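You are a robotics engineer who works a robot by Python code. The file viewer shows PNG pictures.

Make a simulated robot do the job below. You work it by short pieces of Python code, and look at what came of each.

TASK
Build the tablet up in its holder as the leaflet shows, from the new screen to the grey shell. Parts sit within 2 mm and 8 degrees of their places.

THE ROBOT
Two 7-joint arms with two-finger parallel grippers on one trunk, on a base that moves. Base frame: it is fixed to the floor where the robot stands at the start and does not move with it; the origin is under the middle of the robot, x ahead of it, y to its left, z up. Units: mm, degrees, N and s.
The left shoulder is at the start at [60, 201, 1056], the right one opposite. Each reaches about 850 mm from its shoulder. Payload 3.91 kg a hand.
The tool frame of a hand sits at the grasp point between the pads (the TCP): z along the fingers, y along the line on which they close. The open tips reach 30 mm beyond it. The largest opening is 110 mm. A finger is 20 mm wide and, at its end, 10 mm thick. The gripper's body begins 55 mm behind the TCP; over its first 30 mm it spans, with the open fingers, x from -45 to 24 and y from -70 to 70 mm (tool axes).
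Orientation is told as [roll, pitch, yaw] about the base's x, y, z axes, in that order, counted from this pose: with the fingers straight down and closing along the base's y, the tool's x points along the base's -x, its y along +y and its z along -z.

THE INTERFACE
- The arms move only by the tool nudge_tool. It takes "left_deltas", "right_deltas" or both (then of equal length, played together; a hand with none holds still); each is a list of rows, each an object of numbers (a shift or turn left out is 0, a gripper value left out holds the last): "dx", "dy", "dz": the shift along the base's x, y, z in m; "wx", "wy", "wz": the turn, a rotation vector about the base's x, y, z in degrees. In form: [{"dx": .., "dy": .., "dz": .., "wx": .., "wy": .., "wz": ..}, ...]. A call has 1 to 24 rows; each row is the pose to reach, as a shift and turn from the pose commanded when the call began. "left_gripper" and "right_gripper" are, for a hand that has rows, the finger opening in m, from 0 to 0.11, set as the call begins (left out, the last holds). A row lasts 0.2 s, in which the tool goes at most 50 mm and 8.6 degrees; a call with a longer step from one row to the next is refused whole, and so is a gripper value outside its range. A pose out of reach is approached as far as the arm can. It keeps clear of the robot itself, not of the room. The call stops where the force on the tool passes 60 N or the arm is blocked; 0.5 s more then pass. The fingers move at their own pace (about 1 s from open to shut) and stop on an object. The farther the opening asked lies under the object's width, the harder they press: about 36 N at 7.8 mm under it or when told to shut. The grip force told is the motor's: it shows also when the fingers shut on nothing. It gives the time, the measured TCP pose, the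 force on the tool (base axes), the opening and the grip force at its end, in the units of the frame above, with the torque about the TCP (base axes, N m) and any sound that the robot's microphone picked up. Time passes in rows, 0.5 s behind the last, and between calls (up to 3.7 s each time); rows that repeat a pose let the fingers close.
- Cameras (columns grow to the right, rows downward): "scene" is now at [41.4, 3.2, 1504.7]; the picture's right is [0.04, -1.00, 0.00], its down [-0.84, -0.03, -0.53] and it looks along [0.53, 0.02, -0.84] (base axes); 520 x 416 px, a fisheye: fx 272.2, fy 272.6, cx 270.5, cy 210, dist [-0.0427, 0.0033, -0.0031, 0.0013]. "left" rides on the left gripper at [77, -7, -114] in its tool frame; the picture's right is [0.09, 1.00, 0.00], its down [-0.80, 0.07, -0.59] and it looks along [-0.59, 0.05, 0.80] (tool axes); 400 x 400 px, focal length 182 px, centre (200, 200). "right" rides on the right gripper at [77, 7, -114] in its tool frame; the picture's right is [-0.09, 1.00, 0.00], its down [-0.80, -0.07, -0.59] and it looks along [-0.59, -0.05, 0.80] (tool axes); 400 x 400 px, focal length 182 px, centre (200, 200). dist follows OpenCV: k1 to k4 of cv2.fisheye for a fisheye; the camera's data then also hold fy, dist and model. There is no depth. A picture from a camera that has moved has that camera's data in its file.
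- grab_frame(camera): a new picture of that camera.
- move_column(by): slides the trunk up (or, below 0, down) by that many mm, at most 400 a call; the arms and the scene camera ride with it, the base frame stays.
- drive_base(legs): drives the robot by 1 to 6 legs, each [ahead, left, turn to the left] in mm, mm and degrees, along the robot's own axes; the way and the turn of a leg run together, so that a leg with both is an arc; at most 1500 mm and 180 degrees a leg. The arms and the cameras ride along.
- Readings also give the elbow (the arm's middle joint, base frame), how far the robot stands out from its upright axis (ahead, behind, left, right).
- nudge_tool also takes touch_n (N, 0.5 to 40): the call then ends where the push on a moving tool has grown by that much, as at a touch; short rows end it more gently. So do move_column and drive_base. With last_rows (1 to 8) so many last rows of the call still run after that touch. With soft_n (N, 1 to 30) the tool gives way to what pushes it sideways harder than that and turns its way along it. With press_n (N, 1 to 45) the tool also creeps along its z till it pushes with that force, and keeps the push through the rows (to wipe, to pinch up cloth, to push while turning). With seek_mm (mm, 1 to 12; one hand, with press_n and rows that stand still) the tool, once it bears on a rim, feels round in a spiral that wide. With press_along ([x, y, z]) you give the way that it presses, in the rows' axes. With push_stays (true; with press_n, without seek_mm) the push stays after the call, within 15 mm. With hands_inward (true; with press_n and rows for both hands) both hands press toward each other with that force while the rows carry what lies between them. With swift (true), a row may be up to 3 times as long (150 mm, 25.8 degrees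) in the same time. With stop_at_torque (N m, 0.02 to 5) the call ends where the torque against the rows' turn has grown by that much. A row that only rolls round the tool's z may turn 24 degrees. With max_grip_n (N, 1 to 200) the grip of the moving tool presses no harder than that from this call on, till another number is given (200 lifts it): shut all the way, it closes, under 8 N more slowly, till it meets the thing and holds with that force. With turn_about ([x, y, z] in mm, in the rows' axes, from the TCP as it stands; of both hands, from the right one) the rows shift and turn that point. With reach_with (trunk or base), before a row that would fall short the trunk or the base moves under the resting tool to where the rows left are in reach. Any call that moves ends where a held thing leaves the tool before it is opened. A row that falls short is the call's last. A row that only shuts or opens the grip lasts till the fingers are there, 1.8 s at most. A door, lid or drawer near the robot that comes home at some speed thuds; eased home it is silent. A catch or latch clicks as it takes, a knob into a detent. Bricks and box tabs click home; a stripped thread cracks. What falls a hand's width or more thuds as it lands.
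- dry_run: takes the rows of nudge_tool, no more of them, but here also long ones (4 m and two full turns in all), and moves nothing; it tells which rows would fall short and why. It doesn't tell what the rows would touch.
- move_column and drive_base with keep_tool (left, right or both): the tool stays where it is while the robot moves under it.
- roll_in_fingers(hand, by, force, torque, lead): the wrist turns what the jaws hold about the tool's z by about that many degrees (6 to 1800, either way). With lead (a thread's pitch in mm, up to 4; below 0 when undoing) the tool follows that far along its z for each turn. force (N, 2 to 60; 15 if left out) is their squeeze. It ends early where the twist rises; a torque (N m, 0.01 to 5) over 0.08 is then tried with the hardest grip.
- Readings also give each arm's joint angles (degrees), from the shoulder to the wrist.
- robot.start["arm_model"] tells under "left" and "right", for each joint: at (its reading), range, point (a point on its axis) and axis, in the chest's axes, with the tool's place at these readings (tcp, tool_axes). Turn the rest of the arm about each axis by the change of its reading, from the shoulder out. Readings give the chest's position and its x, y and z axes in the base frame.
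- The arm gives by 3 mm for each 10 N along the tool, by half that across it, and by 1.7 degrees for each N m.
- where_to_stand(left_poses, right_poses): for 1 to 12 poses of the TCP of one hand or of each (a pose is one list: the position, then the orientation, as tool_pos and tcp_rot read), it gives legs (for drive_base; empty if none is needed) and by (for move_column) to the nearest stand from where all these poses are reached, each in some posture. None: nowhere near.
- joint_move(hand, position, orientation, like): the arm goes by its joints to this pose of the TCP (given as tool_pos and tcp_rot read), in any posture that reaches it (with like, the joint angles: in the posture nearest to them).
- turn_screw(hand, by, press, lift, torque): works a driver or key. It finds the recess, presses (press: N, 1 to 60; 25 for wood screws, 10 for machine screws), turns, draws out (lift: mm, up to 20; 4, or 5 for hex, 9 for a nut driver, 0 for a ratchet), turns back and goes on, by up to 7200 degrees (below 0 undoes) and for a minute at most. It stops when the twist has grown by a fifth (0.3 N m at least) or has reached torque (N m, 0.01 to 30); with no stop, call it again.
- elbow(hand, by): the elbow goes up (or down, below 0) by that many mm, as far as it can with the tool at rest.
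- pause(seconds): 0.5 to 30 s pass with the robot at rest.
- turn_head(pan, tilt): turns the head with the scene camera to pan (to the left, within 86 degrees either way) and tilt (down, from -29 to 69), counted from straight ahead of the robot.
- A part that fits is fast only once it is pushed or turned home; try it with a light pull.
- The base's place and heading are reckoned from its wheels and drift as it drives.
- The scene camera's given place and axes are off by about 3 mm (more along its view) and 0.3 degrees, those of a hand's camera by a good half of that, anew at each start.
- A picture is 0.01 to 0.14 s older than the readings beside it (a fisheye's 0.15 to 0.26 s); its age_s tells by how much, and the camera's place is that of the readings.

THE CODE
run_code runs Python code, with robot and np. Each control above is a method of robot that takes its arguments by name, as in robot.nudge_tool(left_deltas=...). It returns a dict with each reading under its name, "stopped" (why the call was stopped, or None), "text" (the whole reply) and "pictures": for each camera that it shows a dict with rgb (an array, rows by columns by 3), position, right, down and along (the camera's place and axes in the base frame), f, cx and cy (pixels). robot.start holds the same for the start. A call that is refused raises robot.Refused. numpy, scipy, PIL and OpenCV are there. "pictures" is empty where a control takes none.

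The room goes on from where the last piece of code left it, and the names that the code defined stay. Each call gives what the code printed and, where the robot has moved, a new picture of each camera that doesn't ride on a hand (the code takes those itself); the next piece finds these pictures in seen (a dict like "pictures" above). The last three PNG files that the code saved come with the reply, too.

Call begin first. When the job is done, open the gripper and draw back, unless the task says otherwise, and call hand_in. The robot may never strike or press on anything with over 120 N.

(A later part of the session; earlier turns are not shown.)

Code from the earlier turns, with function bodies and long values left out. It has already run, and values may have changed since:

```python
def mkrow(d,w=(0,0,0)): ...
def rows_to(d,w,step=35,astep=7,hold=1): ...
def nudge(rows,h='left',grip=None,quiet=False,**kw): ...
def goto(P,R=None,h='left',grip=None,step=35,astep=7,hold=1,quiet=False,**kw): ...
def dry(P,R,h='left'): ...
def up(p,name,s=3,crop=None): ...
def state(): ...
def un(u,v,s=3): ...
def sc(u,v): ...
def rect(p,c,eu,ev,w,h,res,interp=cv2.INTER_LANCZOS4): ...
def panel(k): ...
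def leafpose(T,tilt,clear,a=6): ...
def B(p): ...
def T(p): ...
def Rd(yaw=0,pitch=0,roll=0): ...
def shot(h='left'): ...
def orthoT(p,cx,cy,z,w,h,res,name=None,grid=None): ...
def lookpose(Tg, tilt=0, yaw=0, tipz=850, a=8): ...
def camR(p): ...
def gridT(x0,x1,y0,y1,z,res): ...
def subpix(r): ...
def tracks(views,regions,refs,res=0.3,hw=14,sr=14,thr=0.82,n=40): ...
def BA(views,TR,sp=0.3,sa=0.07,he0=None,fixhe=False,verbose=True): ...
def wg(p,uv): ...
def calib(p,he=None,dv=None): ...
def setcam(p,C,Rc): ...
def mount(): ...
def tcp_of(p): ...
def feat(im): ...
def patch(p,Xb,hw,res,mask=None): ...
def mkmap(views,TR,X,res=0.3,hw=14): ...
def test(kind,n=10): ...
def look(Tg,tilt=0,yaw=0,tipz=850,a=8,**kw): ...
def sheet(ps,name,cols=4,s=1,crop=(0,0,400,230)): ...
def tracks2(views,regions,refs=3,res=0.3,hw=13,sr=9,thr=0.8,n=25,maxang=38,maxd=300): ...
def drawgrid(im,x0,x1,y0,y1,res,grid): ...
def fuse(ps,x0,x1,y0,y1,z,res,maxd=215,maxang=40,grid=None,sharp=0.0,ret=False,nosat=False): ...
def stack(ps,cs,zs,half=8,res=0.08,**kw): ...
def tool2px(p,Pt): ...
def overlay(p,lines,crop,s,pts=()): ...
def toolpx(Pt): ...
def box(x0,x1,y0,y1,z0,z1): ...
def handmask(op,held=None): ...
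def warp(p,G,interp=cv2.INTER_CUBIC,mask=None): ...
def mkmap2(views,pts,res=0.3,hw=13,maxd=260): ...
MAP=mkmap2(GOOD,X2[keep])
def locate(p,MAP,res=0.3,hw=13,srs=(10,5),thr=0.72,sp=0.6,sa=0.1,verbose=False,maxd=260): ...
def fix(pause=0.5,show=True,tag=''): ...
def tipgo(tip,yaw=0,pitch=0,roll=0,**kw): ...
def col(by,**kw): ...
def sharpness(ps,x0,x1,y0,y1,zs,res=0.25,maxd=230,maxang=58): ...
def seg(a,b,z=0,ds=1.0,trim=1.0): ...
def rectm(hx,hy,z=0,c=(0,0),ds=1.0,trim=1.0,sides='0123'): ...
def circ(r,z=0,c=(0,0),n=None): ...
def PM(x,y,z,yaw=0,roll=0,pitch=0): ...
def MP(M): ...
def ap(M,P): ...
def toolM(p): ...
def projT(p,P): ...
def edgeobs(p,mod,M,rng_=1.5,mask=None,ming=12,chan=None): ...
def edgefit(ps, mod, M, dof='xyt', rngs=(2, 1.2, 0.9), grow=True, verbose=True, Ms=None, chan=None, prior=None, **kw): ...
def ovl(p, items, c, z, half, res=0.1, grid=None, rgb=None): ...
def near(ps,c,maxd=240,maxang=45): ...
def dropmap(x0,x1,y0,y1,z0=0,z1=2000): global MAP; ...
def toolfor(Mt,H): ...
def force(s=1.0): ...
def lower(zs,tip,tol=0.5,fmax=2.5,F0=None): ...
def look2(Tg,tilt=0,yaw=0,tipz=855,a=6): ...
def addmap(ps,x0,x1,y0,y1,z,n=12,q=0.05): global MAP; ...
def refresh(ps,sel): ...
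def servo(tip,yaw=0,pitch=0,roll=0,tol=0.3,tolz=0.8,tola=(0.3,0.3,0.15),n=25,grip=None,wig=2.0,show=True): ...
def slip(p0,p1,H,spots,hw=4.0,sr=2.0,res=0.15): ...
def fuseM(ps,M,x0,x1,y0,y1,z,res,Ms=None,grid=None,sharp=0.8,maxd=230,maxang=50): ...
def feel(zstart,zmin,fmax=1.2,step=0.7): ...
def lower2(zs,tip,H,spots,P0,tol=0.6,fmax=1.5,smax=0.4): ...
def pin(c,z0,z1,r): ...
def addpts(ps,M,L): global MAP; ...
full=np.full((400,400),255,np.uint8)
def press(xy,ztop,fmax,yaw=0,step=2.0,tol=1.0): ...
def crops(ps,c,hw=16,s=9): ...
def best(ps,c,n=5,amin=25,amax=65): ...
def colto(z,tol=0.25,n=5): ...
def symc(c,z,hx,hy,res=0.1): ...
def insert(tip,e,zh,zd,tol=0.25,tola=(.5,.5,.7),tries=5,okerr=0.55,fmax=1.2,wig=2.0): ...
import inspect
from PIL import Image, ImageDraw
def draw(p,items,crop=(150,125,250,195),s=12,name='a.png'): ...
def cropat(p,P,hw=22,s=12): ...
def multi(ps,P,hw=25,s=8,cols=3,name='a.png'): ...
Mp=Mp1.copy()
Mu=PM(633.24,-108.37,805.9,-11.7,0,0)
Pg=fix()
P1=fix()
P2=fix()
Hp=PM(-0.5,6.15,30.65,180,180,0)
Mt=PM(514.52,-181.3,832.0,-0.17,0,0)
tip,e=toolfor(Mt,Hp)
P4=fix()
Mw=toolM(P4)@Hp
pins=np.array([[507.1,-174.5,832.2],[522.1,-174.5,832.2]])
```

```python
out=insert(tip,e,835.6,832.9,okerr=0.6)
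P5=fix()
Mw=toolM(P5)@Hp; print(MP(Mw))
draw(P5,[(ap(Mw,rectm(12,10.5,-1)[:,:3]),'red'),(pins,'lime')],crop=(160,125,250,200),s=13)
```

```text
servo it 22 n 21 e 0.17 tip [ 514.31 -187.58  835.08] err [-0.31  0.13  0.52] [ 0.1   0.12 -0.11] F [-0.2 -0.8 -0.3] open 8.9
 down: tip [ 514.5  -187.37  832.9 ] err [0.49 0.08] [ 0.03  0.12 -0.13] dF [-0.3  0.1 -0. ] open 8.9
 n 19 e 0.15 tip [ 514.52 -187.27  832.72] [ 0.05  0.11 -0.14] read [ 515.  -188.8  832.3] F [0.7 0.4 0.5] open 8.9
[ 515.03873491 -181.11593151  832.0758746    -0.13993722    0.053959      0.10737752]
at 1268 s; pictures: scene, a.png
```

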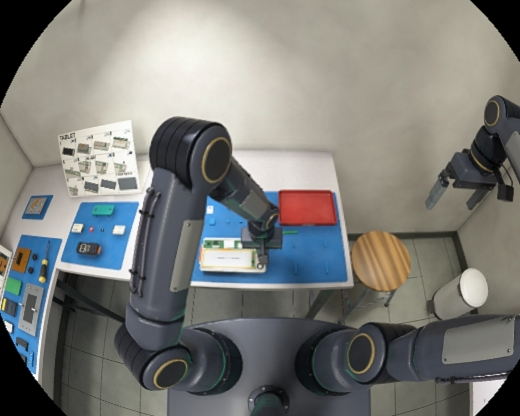

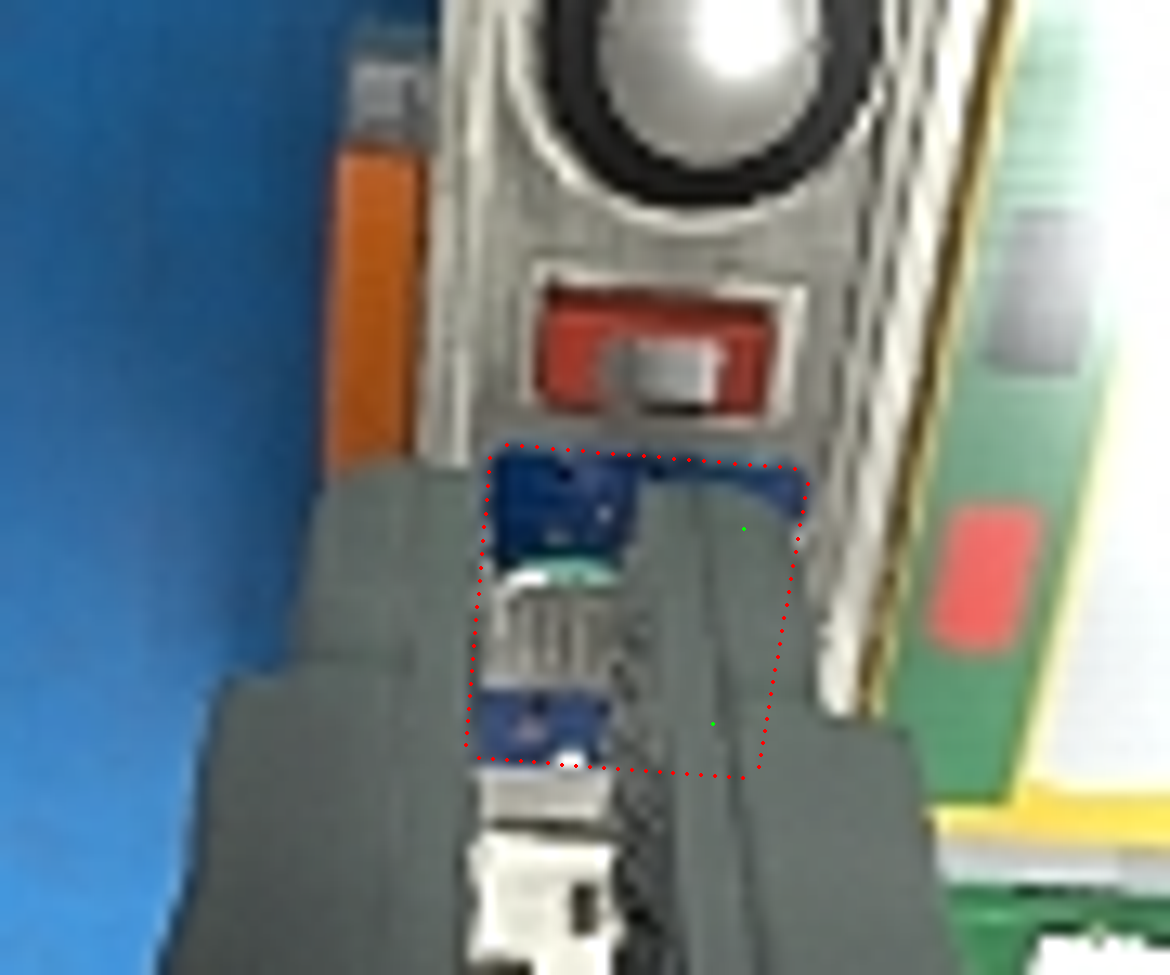

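```python
r=nudge([mkrow((0,0,0))]*6,grip=12.5)
print([l for l in r['text'].split('\n') if 'heard' in l or 'sound' in l])
HELD=None
P6=fix()
Mseat=PM(514.52,-181.3,829.4,-0.17,0,0)
draw(P6,[(ap(Mseat,rectm(12,10.5,0)[:,:3]),'red'),(pins,'lime')],crop=(160,125,250,200),s=13)
col(5)
tipgo((514,-187.3,856),-0.17,step=8,quiet=True)
r=nudge([mkrow((0,0,0))]*6,grip=60,quiet=True)
P7=fix()
draw(P7,[(ap(Mseat,rectm(12,10.5,0)[:,:3]),'red'),(pins,'lime')],crop=(160,125,250,200),s=13,name='b.png')
```

```text
t=1269 pos [547.3, -35.5, 862.7] rot [0.2, 0.1, 16.2] F [-0.2, -0.2, -0.5] T [0.01, 0.01, -0.01] open 12.8 grip 0.0 stop=None left joints allow a turn about the tool's z of: [250.0, -200.0]
[]
 n 19 e 0.14 tip [ 514.38 -187.11  833.16] [ 0.11  0.16 -0.14] read [ 514.9 -188.5  832.7] F [-0.  -0.5 -0.1] open 12.8
 n 29 e 0.18 tip [ 514.11 -188.96  856.08] [-0.21 -0.08 -0.21] read [ 514.2 -188.3  856.2] F [-0.7  0.6 -0.2] open 60.0
at 1275 s; pictures: scene, a.png, b.png
```

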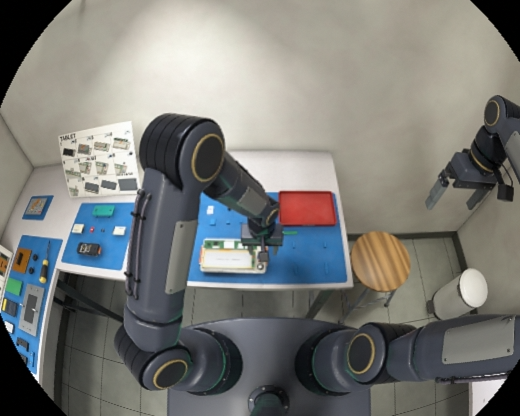

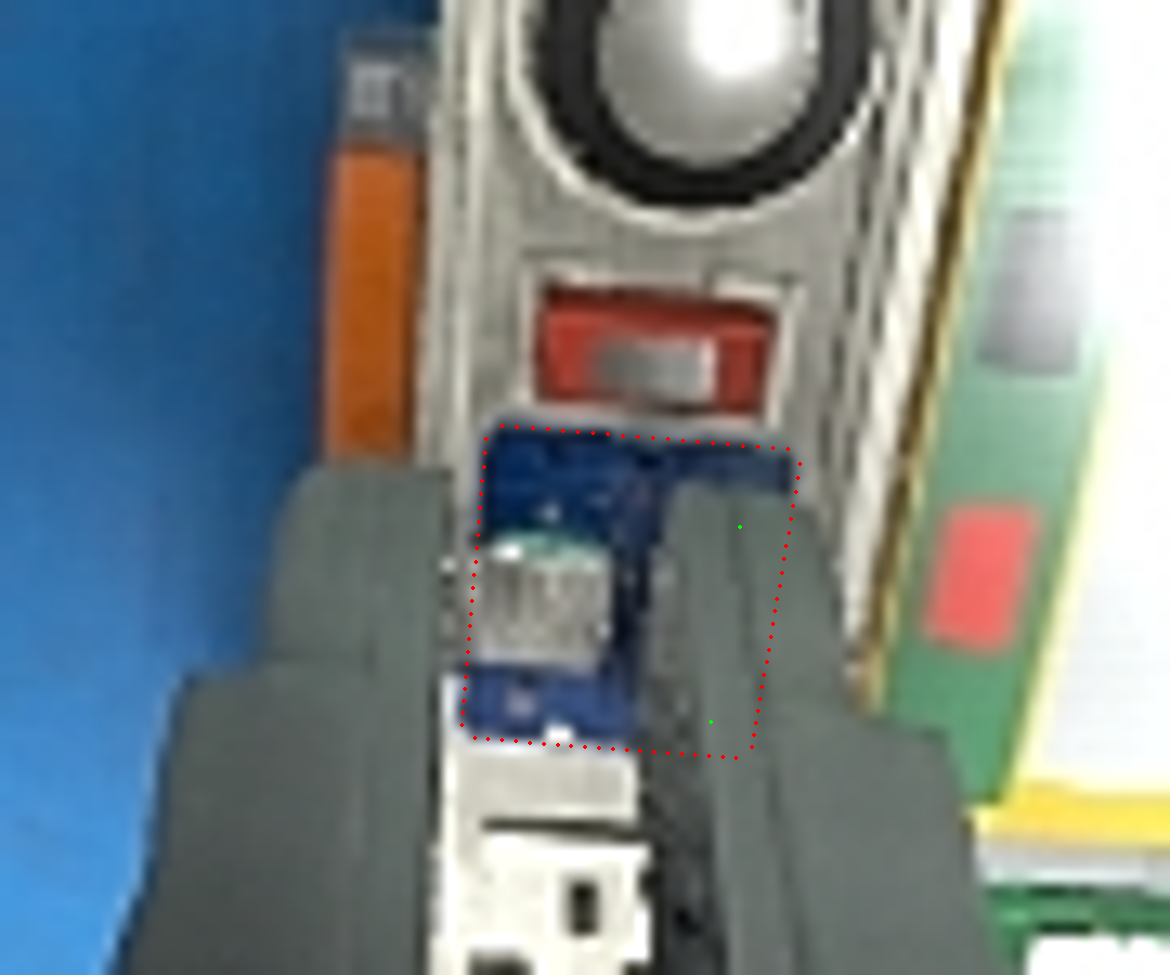

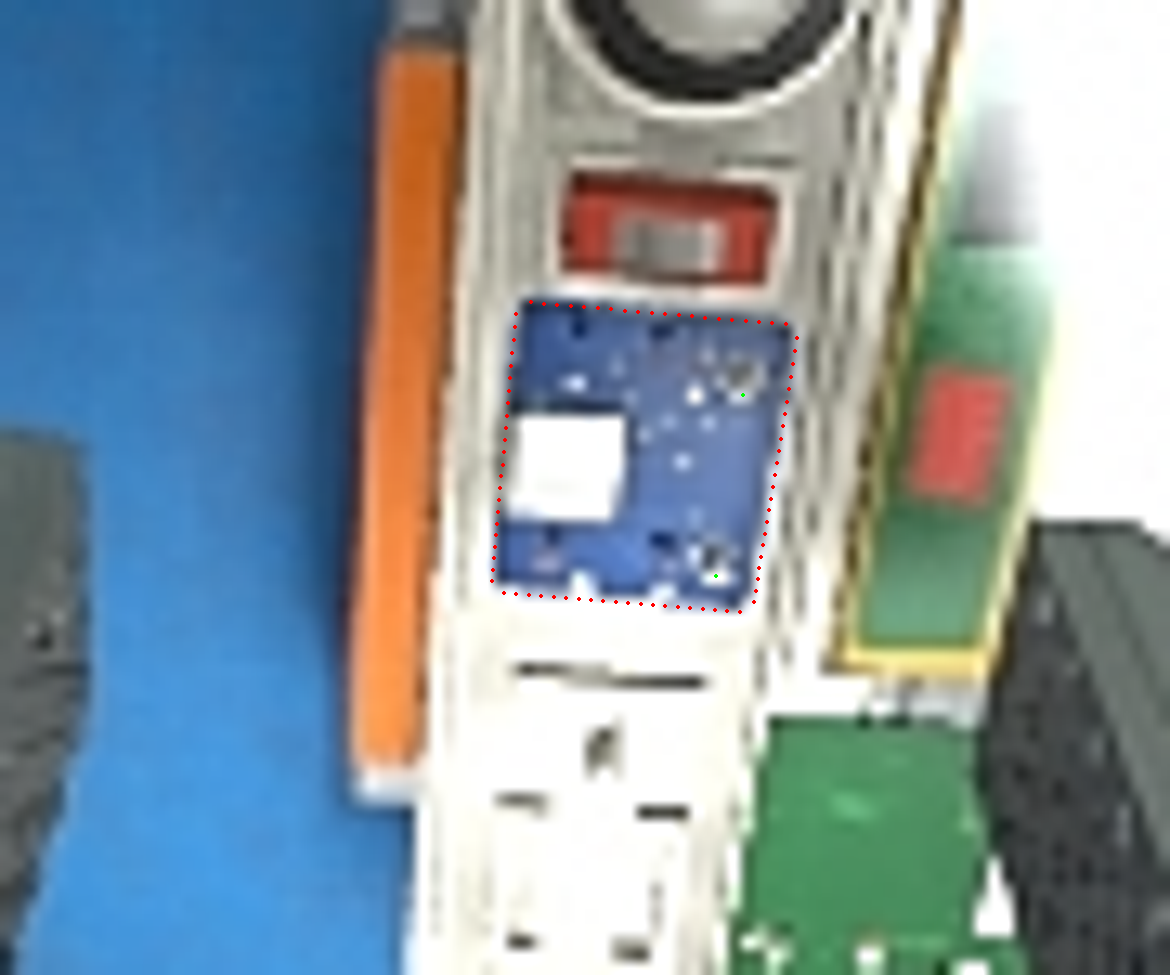

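```python
r=nudge([mkrow((0,0,0))]*8,grip=0,max_grip_n=14,quiet=True)
tipgo((514.5,-187.3,840),-0.17,step=6,quiet=True)
out=press((514.5,-187.3),833.0,5,yaw=0)
p=fix()
tipgo((514,-187.3,858),-0.17,step=8,quiet=True)
r=nudge([mkrow((0,0,0))]*6,grip=110,quiet=True)
C9=[]
for tg,tilt,yaw in [((535,-181,831),25,0),((535,-181,831),0,0),((535,-181,831),25,-45),((535,-181,831),25,-90),((535,-181,831),0,-90)]:
    C9.append(look2(tg,tilt,yaw,853))
im=fuse(C9,485,577,-202,-158,831.0,0.07,grid=5)
Image.fromarray(np.uint8(im)).rotate(90,expand=True).save('a.png')
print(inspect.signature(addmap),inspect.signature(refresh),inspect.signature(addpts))
```

```text
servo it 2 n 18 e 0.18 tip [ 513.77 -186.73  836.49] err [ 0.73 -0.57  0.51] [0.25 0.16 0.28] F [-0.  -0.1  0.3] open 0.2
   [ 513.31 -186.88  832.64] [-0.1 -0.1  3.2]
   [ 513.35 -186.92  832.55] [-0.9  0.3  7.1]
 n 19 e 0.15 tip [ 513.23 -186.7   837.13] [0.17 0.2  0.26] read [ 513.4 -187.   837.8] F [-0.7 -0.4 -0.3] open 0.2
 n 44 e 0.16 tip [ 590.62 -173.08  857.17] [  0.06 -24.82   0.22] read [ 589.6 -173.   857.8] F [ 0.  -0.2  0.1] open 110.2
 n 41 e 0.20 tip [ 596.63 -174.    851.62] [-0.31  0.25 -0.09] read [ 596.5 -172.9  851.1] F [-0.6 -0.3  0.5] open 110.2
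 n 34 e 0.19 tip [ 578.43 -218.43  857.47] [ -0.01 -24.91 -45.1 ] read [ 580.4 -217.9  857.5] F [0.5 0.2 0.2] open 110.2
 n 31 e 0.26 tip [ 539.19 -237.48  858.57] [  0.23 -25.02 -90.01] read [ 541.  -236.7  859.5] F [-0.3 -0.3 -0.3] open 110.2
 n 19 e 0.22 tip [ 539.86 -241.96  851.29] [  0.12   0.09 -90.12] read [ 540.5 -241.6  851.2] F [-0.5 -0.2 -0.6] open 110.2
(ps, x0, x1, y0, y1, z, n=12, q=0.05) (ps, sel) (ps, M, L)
at 1305 s; pictures: scene, a.png
```

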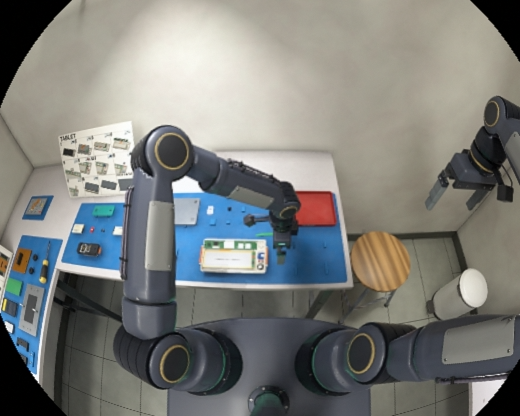

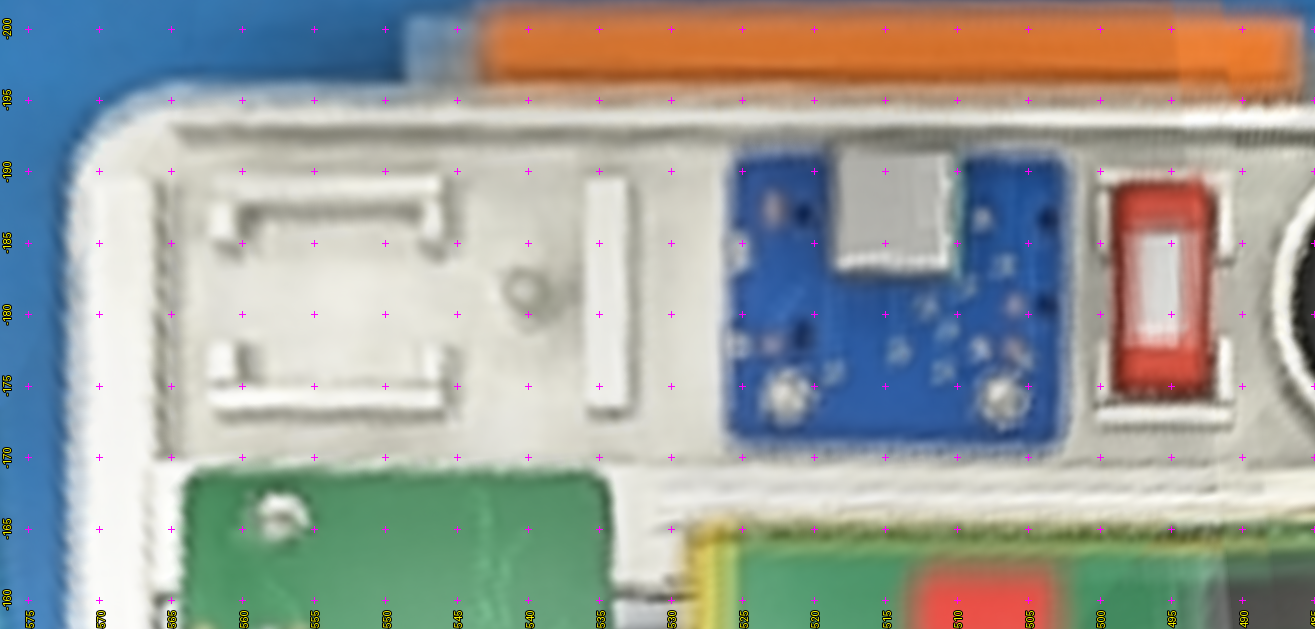

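```python
dropmap(501,528,-193,-170,826,836)
addmap(C9,504,525,-190,-176.5,829.6,n=8)
print(len(MAP))
tipgo((620,-160,860),-45,step=15,astep=6,quiet=True)
PC=[]
for tg,tilt,yaw,tz in [((705.7,-64.8,812),25,0,832),((705.7,-64.8,812),0,0,832),((705.7,-64.8,812),12,-45,832),((705.7,-64.8,812),0,-90,832),((705.7,-64.8,812),25,-90,832)]:
    PC.append(look2(tg,tilt,yaw,tz))
multi(PC,(705.7,-64.8,812),18,11)
out=stack(PC,[(705.7,-64.8)],[809.5,810.5,811.5,812.5,813.5,814.5,815.5],half=10,res=0.1)
Image.fromarray(np.uint8(out)).save('b.png')
```

```text
map 134 131
added 8
139
 n 11 e 0.22 tip [764.47 -56.57 834.71] [ -0.05 -25.13  -0.05] read [764.5 -56.5 834.2] F [ 0.4 -0.1 -0.1] open 110.2
 n 13 e 0.19 tip [764.37 -58.72 831.41] [0.19 0.14 0.03] read [764.  -58.6 831.2] F [0.7 0.3 0. ] open 110.2
 n 11 e 0.21 tip [ 750.45 -100.28  835.39] [ -0.25 -12.02 -44.74] read [ 749.9 -100.3  836. ] F [ 0.3 -0.3  0.1] open 110.2
 n 12 e 0.34 tip [ 713.45 -125.3   831.87] [ -0.32  -0.24 -90.06] read [ 713.4 -124.6  833.1] F [-0.5  0.5  0.3] open 110.2
 n 9 e 0.40 tip [ 712.37 -122.98  835.74] [ -0.05 -24.67 -89.83] read [ 714.5 -122.4  835.8] F [ 0.   0.  -0.8] open 110.2
at 1321 s; pictures: scene, a.png, b.png
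```

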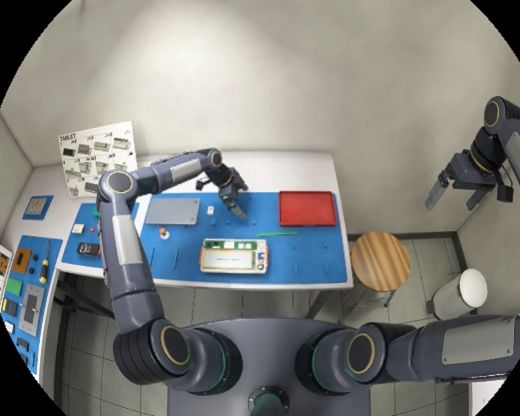

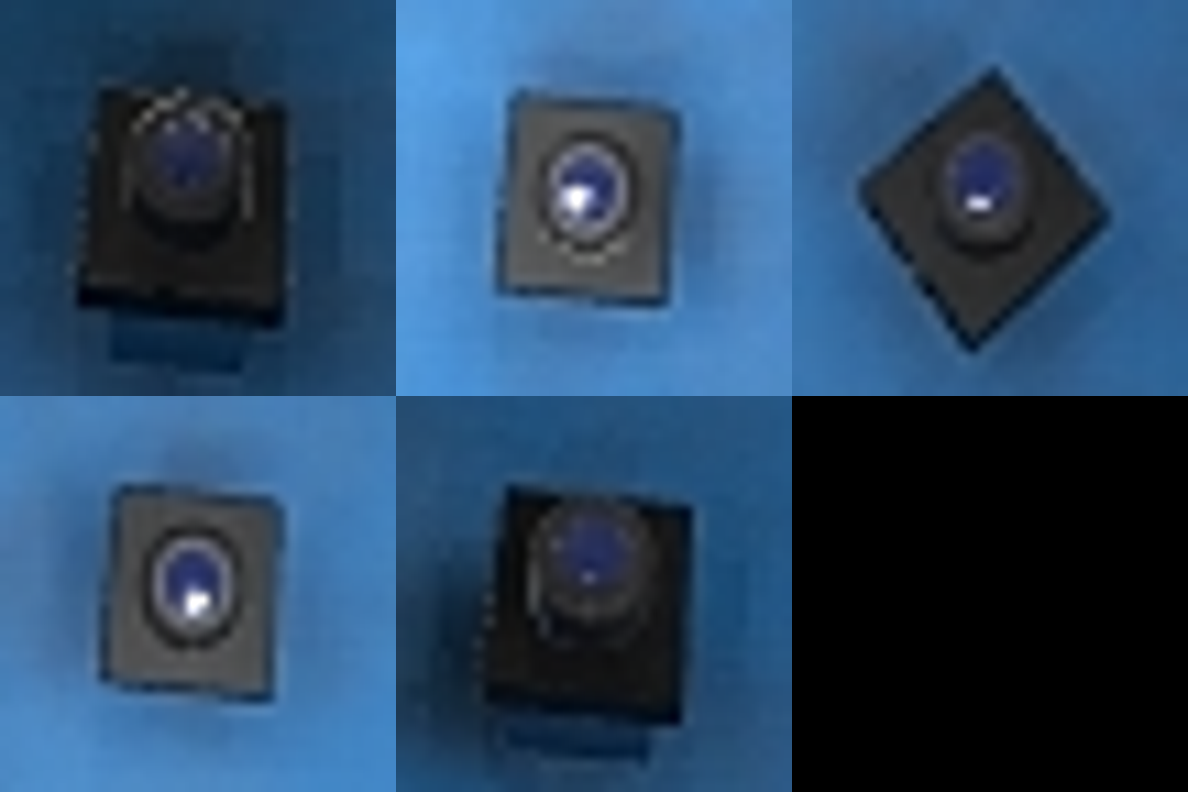

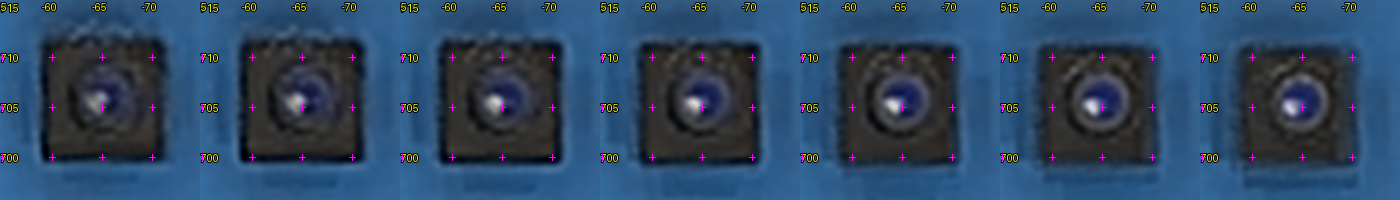

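```python
Mc=edgefit(PC[1:4],rectm(6,6,0,ds=0.5),PM(705.5,-64.8,811.5,0,0,0),dof='xyt',grow=True,chan=[0,0,-1],mask=full)
for pp in PC[1:4]:
    edgefit([pp],rectm(6,6,0,ds=0.5),PM(705.5,-64.8,811.5,0,0,0),dof='xyt',grow=True,chan=[0,0,-1],mask=full)
Ml=edgefit(PC,circ(2.0,0,n=24),PM(705.5,-64.8,814.7,0,0,0),dof='xyz',grow=True,chan=[-1,-1,2],mask=full)
ims=[]
for pp in (PC[0],PC[4]):
    u,v=projT(pp,np.array([[705.5,-64.8,812]]))[0]; u=int(u);v=int(v)
    draw(pp,[(ap(Mc,rectm(6,6,0,ds=0.5)[:,:3]),'red'),(ap(Mc,rectm(6,6,-1.8,ds=0.5)[:,:3]),'yellow'),(ap(Mc,circ(3.4,3.2)[:,:3]),'lime'),(ap(Mc,circ(3.4,0)[:,:3]),'cyan')],crop=(u-16,v-16,u+16,v+16),s=18,name='t.png')
    ims.append(np.array(Image.open('t.png')))
Image.fromarray(np.clip(np.hstack(ims).astype(float)*1.8,0,255).astype(np.uint8)).save('a.png')
import os; os.remove('t.png')
```

```text
fit n 114 mad 0.08 {'g': -0.67} [705.46 -64.79 811.5    0.05   0.     0.  ]
  fit n 39 mad 0.10 {'g': -0.73} [705.45 -64.93 811.5   -0.16   0.     0.  ]
  fit n 32 mad 0.03 {'g': 0.2} [706.34 -65.56 811.5    0.63   0.     0.  ]
  fit n 36 mad 0.08 {'g': -0.73} [705.48 -64.89 811.5   -1.58   0.     0.  ]
  fit n 17 mad 0.03 {'g': -0.55} [705.66 -63.24 813.54   0.     0.     0.  ]
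at 1321 s; pictures: a.png
```

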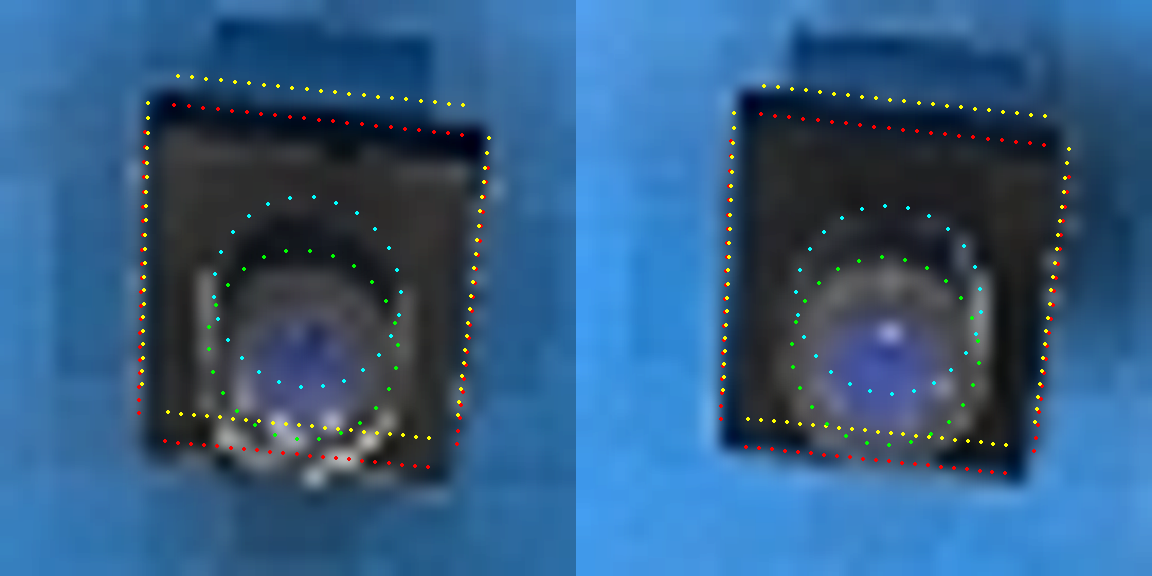

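```python
tipgo((712,-110,850),-90,step=10,astep=6,quiet=True)
tipgo((705.5,-64.8,845),0,step=10,astep=6,quiet=True,grip=30)
tipgo((705.5,-64.8,825),0,step=8,quiet=True)
Pc=fix()
u,v=projT(Pc,np.array([[705.5,-64.8,812]]))[0]; u=int(u);v=int(v)
Mc=PM(705.5,-64.85,812.2,0,0,0)
draw(Pc,[(ap(Mc,rectm(6,6,0,ds=0.5)[:,:3]),'red'),(ap(Mc,rectm(6,6,-2.2,ds=0.5)[:,:3]),'yellow'),(ap(Mc,circ(3.4,3.2)[:,:3]),'lime')],crop=(u-20,v-16,u+20,v+16),s=22)
r=nudge([mkrow((0,0,0))]*6,grip=0,max_grip_n=14,quiet=True)
servo((705.5,-64.8,819),0,tol=0.7)
out=feel(818,813.5,fmax=1.0)
print(out)
```

```text
n 28 e 0.25 tip [706.79 -63.89 824.11] [-0.04  0.31 -0.17] read [706.  -63.3 825.4] F [ 0.7 -0.1  0.3] open 29.9
servo it 2 n 25 e 0.24 tip [705.13 -64.62 818.46] err [ 0.37 -0.18  0.54] [ 0.23 -0.06 -0.03] F [ 0.5 -0.2  0. ] open 0.0
 tip [705.14 -64.61 818.61] [ 0.25 -0.08 -0.02] dF [-0.2 -0.1 -0.1] Tq [ 0.01  0.01 -0.03] n 24
 tip [705.08 -65.08 817.87] [ 0.22  0.03 -0.02] dF [ 0.  -0.4 -0. ] Tq [ 0.01 -0.03  0.02] n 24
 tip [704.99 -64.7  816.61] [ 0.21  0.03 -0.03] dF [-0.2 -0.5 -0.1] Tq [-0.    0.03 -0.03] n 24
 tip [704.93 -64.96 816.3 ] [ 0.24  0.01 -0.03] dF [-0.5  0.6  1. ] Tq [ 0.02 -0.02 -0.01] n 24
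{'position': array([623.91863623, 107.03756967, 958.98296694]), 'right': array([-0.36436359,  0.93125228,  0.00289322]), 'down': array([0.74597553, 0.29000928, 0.5995124 ]), 'along': array([ 0.55745823,  0.22059877, -0.80036024]), 'f': np.float64(181.93774175618998), 'cx': 199.5, 'cy': 199.5, 'age_s': 0.02, 'rgb': array([[[ 54, 114, 176],
        [ 56, 116, 178],
        [ 56, 117, 178],
        ...,
        [ 91, 166, 235],
        [ 93, 166, 233],
        [ 94, 165, 230]],

       [[ 56, 118, 180],
        [ 55, 118, 179],
        [ 55, 118, 179],
        ...,
        [ 90, 166, 234],
        [ 90, 165, 231],
        [ 89, 163, 228]],

       [[ 58, 122, 182],
        [ 56, 120, 181],
        [ 57, 120, 181],
        ...,
        [ 90, 166, 234],
        [ 90, 166, 232],
        [ 90, 166, 230]],

       ...,

       [[209, 203, 191],
        [209, 202, 190],
        [209, 202, 191],
        ...,
        [255, 255, 251],
        [254, 254, 251],
        [255, 254, 252]],

       [[209, 203, 191],
        [208, 201, 190],
        [208, 201, 190],
        ...,
        [255, 255, 252],
        [253, 253, 250],
        [255, 255, 252]],

       [[210, 204, 192],
        [208, 202, 189],
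        [208, 202, 190],
        ...,
        [254, 254, 251],
        [255, 255, 252],
        [255, 254, 251]]], shape=(400, 400, 3), dtype=uint8), 'tcp': array([694.4, 135.8, 846.2]), 'rpy': [0.4, -0.2, 16.4], 'open': 0.0, 'rawpos': array([622.3, 107.7, 960.9]), 'rawR': array([[-0.36499605,  0.74922515,  0.55266586],
       [ 0.9309896 ,  0.28988382,  0.22186875],
       [ 0.00602075,  0.59550738, -0.80332727]]), 'mask': array([[  0,   0,   0, ...,   0,   0,   0],
       [  0,   0,   0, ...,   0,   0,   0],
       [  0,   0, 255, ..., 255,   0,   0],
       ...,
       [  0,   0,   0, ...,   0,   0,   0],
       [  0,   0,   0, ...,   0,   0,   0],
       [  0,   0,   0, ...,   0,   0,   0]], shape=(400, 400), dtype=uint8), 'C0': array([624.32666497, 107.05630836, 959.10848467]), 'R0': array([[-0.36420134,  0.74624148,  0.55720825],
       [ 0.93131467,  0.28975402,  0.22067079],
       [ 0.00322037,  0.59930481, -0.80051444]]), 'nloc': 24, 'eloc': np.float64(0.190891730375166), 'Xs': array([[654.21100211,  74.98911081, 808.96350826],
       [660.44350611, 191.20106299, 804.77544151],
       [639.16324149, 116.08324901, 808.87936168],
       [655.00945098, 208.60835071, 804.72413934],
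       [663.58077368, 201.81086103, 804.88873349],
       [675.57406043, 203.23353354, 804.98700806],
       [617.86735687, 163.44149269, 808.94519385],
       [608.4785273 , 249.18081483, 816.84872414],
       [609.94606226, 253.11945205, 816.7859744 ],
       [612.28920729, 248.57838683, 816.89613018],
       [647.77781772, 118.79221444, 809.98640559],
       [607.89715258, 241.07996925, 816.71864915],
       [635.79492908, 185.86786584, 809.49428294],
       [652.98473112,  80.64305111, 808.7344249 ],
       [699.21916642,  91.20412486, 809.13012232],
       [645.81902857, 127.50517499, 809.36432199],
       [610.96318411, 243.43904859, 816.96869976],
       [660.41682685,  38.2225132 , 809.13819972],
       [614.38121894, 244.3570779 , 817.6696264 ],
       [673.74654333, 207.02060143, 805.38041734],
       [656.65511586,  81.63433958, 808.98977558],
       [680.55728664, 263.15158447, 818.55208973],
       [612.87612949, 240.93673833, 818.19287777],
       [683.41656166, 270.39429432, 818.47589696]]), 'corr': array([-0.40802874, -0.01873869, -0.12551773, -0.01205888, -0.02062652,  0.00991453]), 't': array([704.93772245, -65.0875549 , 846.30424799]), 'R': array([[-0.9999999 ,  0.00043754, -0.00013175],
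       [ 0.00043698,  0.99999104,  0.00421073],
       [ 0.00013359,  0.00421067, -0.99999113]]), 'tip': array([704.93377007, -64.96123299, 816.3045142 ]), 'F': array([-0.11261309,  1.3882789 ,  1.5       ])}
at 1341 s; pictures: scene, a.png
```

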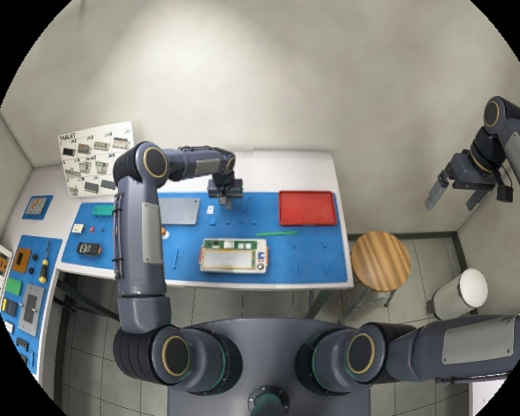

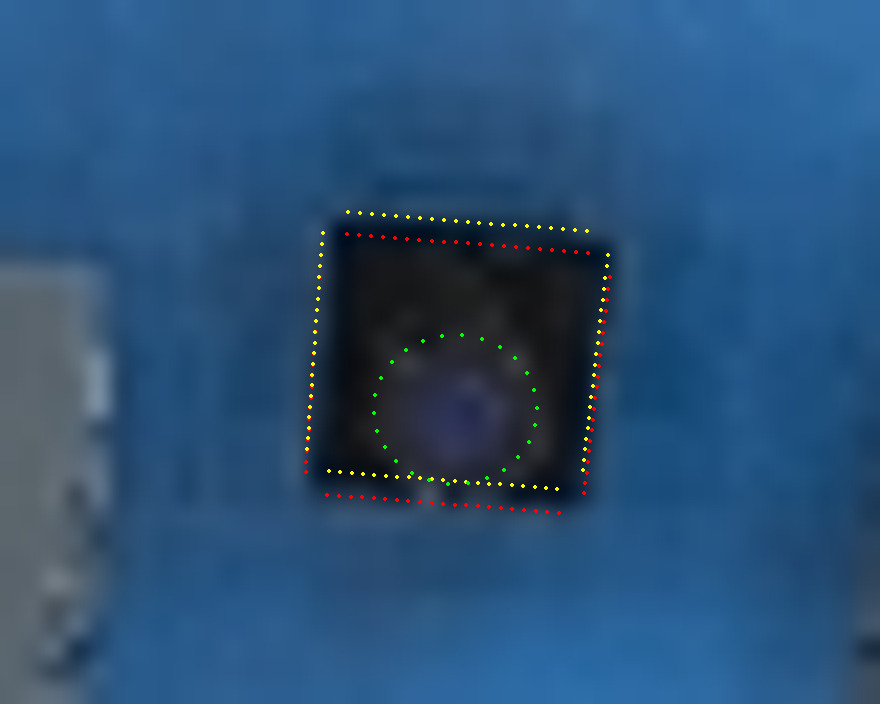

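```python
col(3)
r=nudge([mkrow((0,0,0))]*5,grip=14,quiet=True)
Mc=PM(705.5,-64.85,812.5,0,0,0)
Hc0=PM(0,0.2,31.4,180,180,0)
tip,e=toolfor(Mc,Hc0); print(tip,e)
out=insert(tip,e,817.5,813.9,okerr=0.6)
Pb=fix()
u,v=projT(Pb,np.array([[705.5,-64.8,812]]))[0]; u=int(u);v=int(v)
draw(Pb,[(ap(Mc,rectm(6,6,0,ds=0.5)[:,:3]),'red'),(ap(Mc,rectm(6,6,-2.7,ds=0.5)[:,:3]),'yellow'),(ap(Mc,circ(3.4,3.5)[:,:3]),'lime')],crop=(u-24,v-18,u+24,v+18),s=22)
```

```text
[705.5  -65.05 813.9 ] [ 0.  0. -0.]
servo it 8 n 24 e 0.23 tip [705.64 -65.22 817.89] err [-0.14  0.17 -0.39] [-0.23  0.3  -0.04] F [ 0.1  0.3 -0.5] open 14.3
 down: tip [705.35 -65.22 813.9 ] err [-0.15 -0.17] [-0.21  0.14 -0.03] dF [-0.1 -0.1 -0.2] open 14.3
 n 22 e 0.26 tip [705.35 -65.21 813.91] [-0.22  0.14 -0.03] read [704.9 -65.3 813.9] F [-1.  -0.4  0.6] open 14.3
at 1354 s; pictures: scene, a.png
```

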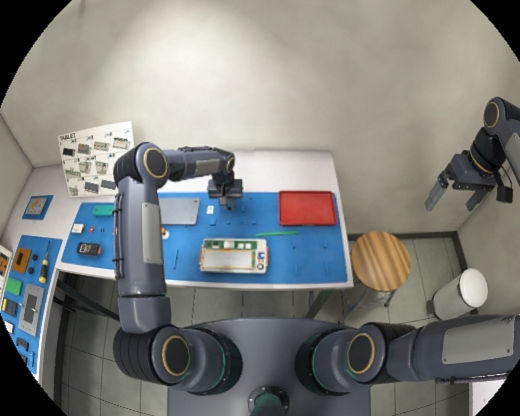

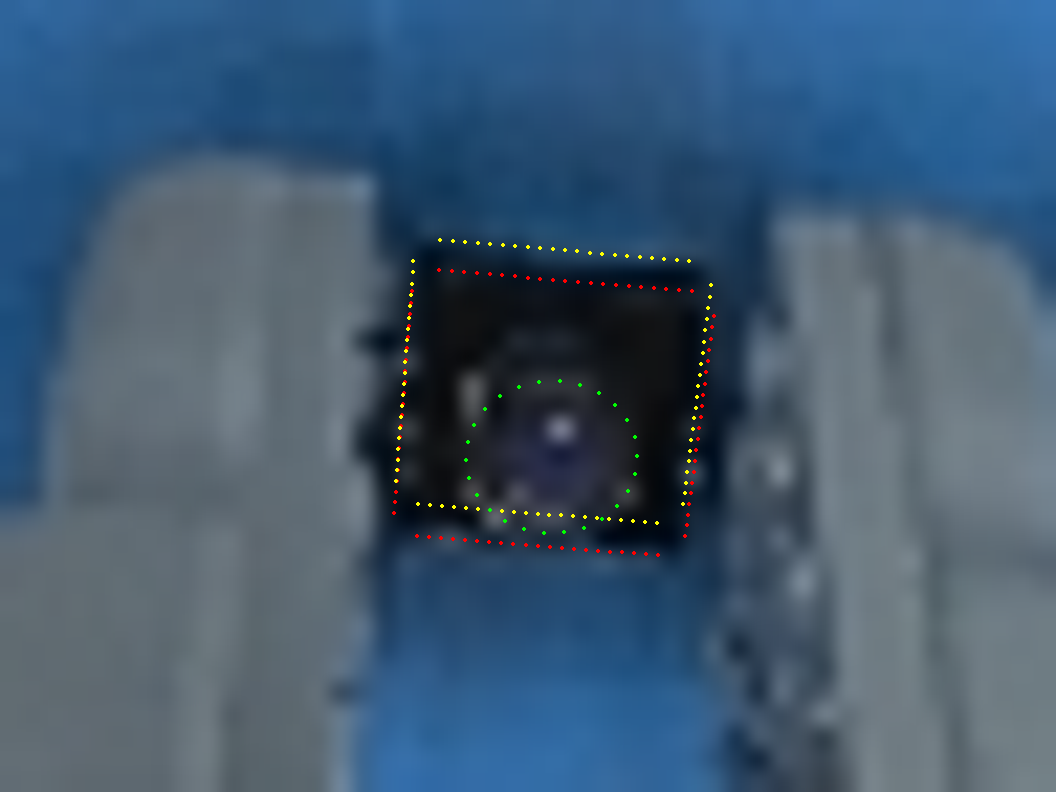

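```python
r=nudge([mkrow((0,0,0))]*12,grip=4.5,max_grip_n=8)
Pg=fix()
Hc=np.linalg.inv(toolM(Pg))@Mc; print(MP(Hc))
def show_c(pp,M,name):
    u,v=projT(pp,M[:3,3][None])[0]; u=int(u);v=int(v)
    draw(pp,[(ap(M,rectm(6,6,0,ds=0.5)[:,:3]),'red'),(ap(M,rectm(6,6,-2.2,ds=0.5)[:,:3]),'yellow'),(ap(M,circ(3.4,3.5)[:,:3]),'lime')],crop=(u-24,v-18,u+24,v+18),s=18,name=name)
show_c(Pg,Mc,'a.png')
dropmap(697,714,-73,-56,808,820)
HELD=ap(Hc,box(-7,7,-7,7,-2.7,4))
col(3)
P1=fix()
show_c(P1,toolM(P1)@Hc,'b.png')
```

```text
t=1357 pos [694.6, 136.4, 843.6] rot [0.0, 0.0, 16.4] F [-0.6, 0.7, 0.4] T [0.03, 0.0, 0.02] open 6.5 grip 8.8 stop=None left joints allow a turn about the tool's z of: [210.0, -190.0]
 n 22 e 0.23 tip [705.33 -65.28 813.48] [ 0.   -0.15 -0.06] read [704.9 -65.3 813.6] F [-0.3  0.3 -0.6] open 6.5
[ -0.1633495    0.43296472  30.98172409 179.94369586 179.99610488  -0.14709006]
map 139 134
 n 25 e 0.20 tip [705.27 -64.62 816.78] [-0.08 -0.06 -0.04] read [704.4 -64.3 817.7] F [ 0.3 -0.5  0.1] open 6.5
at 1359 s; pictures: scene, a.png, b.png
```

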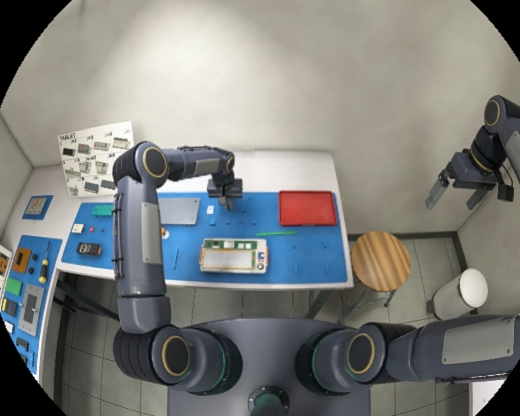

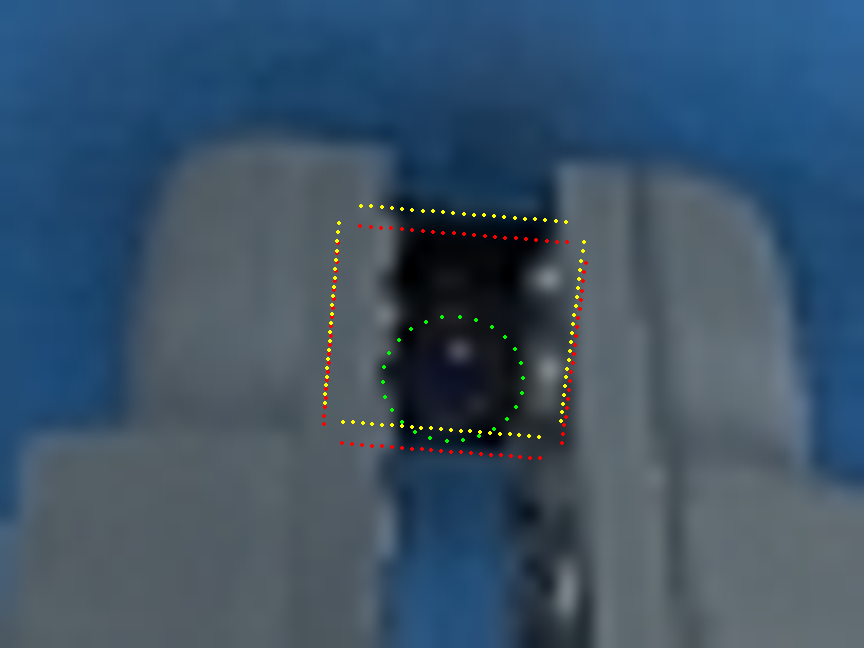

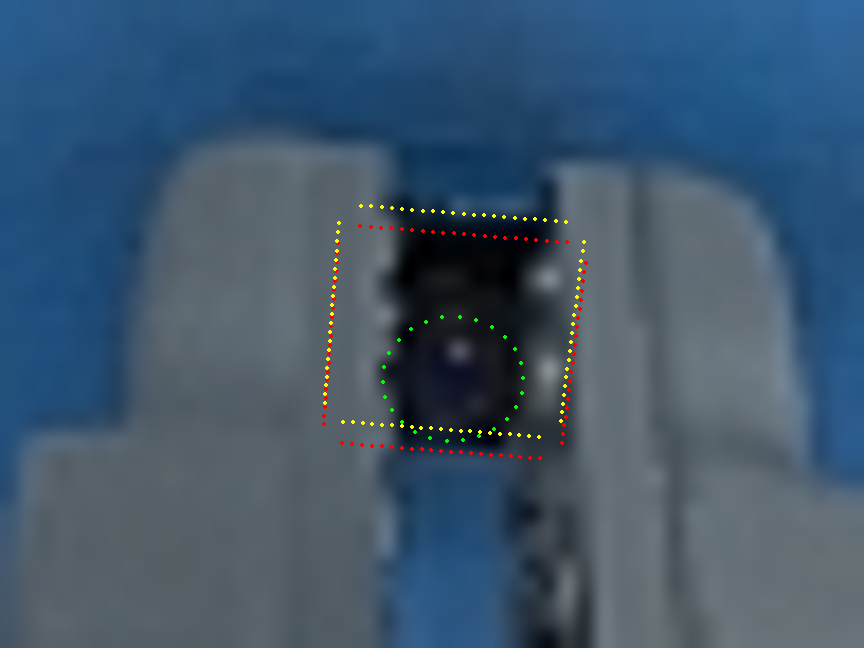

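```python
Hc=PM(-0.15,0.25,31.0,180,180,0)
Mt=PM(554.05,-181.57,832.0,-0.17,0,0)
tip,e=toolfor(Mt,Hc); print(tip,e)
tipgo((705,-65,853),0,step=8,quiet=True)
tipgo((tip[0],tip[1],853),-0.17,step=15,quiet=True)
P3=fix()
tipgo((tip[0],tip[1],843),-0.17,step=5,quiet=True)
P4=fix()
Mw=toolM(P4)@Hc; print(MP(Mw))
pocket=ap(PM(554.05,-181.57,831.2,-0.17,0,0),rectm(6.7,6.9,0,ds=0.5)[:,:3])
draw(P4,[(ap(Mw,rectm(6,6,0,ds=0.5)[:,:3]),'red'),(ap(Mw,rectm(6,6,-2.3,ds=0.5)[:,:3]),'yellow'),(pocket,'lime')],crop=(170,140,235,195),s=17)
```

```text
[ 553.8992589  -181.81955384  833.        ] [ 0.    0.   -0.17]
 n 48 e 0.20 tip [ 556.34 -183.1   851.71] [ 0.   -0.07  0.03] read [ 556.2 -183.4  852.5] F [-0.  -0.8  0.7] open 6.5
 n 43 e 0.16 tip [ 554.92 -179.89  841.96] [-0.05  0.04  0.  ] read [ 554.8 -179.1  841.7] F [-0.5  0.   0.7] open 6.5
[ 555.07261721 -179.6365345   840.95660598    0.00058181   -0.05016535    0.04015076]
at 1367 s; pictures: scene, a.png
```

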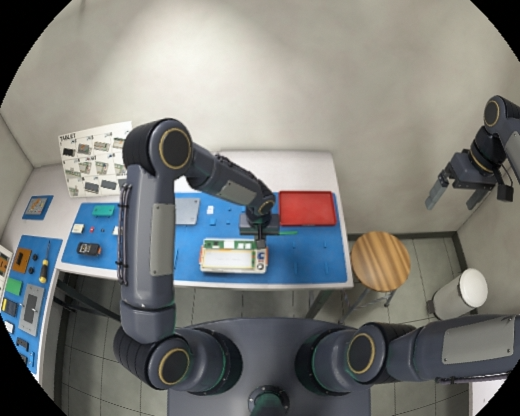

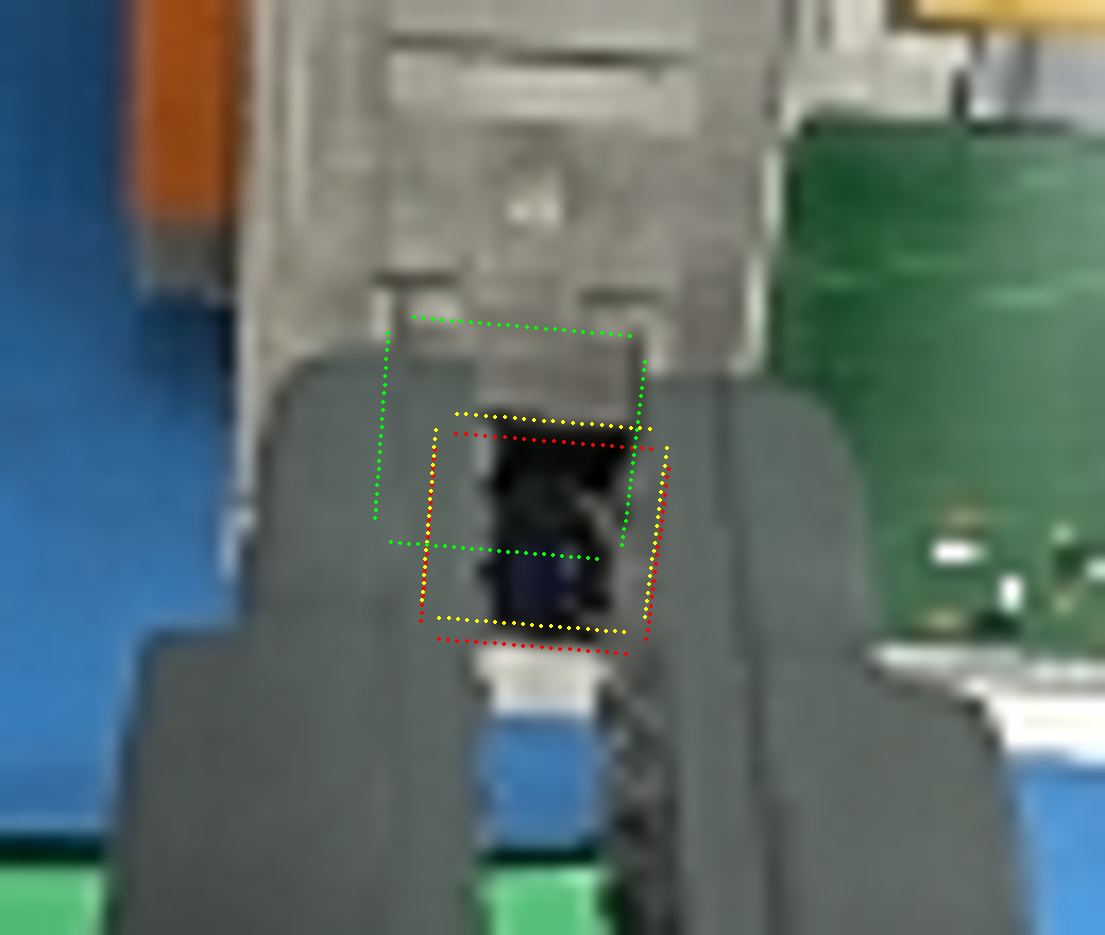

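```python
out=insert(tip,e,836.0,833.2,okerr=0.5)
P5=fix()
Mw=toolM(P5)@Hc; print(MP(Mw))
draw(P5,[(ap(Mw,rectm(6,6,0,ds=0.5)[:,:3]),'red'),(pocket,'lime')],crop=(170,140,235,195),s=17)
```

```text
servo it 20 n 43 e 0.21 tip [ 553.7  -182.08  836.61] err [ 0.2   0.26 -0.61] [-0.05  0.09 -0.16] F [ 0.5 -0.1  0.2] open 6.5
col stopped: the force on the tool changed by as much as was asked; the commanded pose is now the measured one
 down: tip [ 553.52 -182.2   834.77] err [-0.38 -0.38] [-0.04  0.1  -0.16] dF [-0.5 -0.2 -0.3] open 6.5
 n 42 e 0.22 tip [ 553.53 -182.2   834.77] [-0.03  0.1  -0.16] read [ 553.8 -183.   834.5] F [-0.3 -1.   0. ] open 6.5
[ 553.67620987 -181.95527565  833.77010122   -0.16257367   -0.03320989    0.09803637]
at 1389 s; pictures: scene, a.png
```

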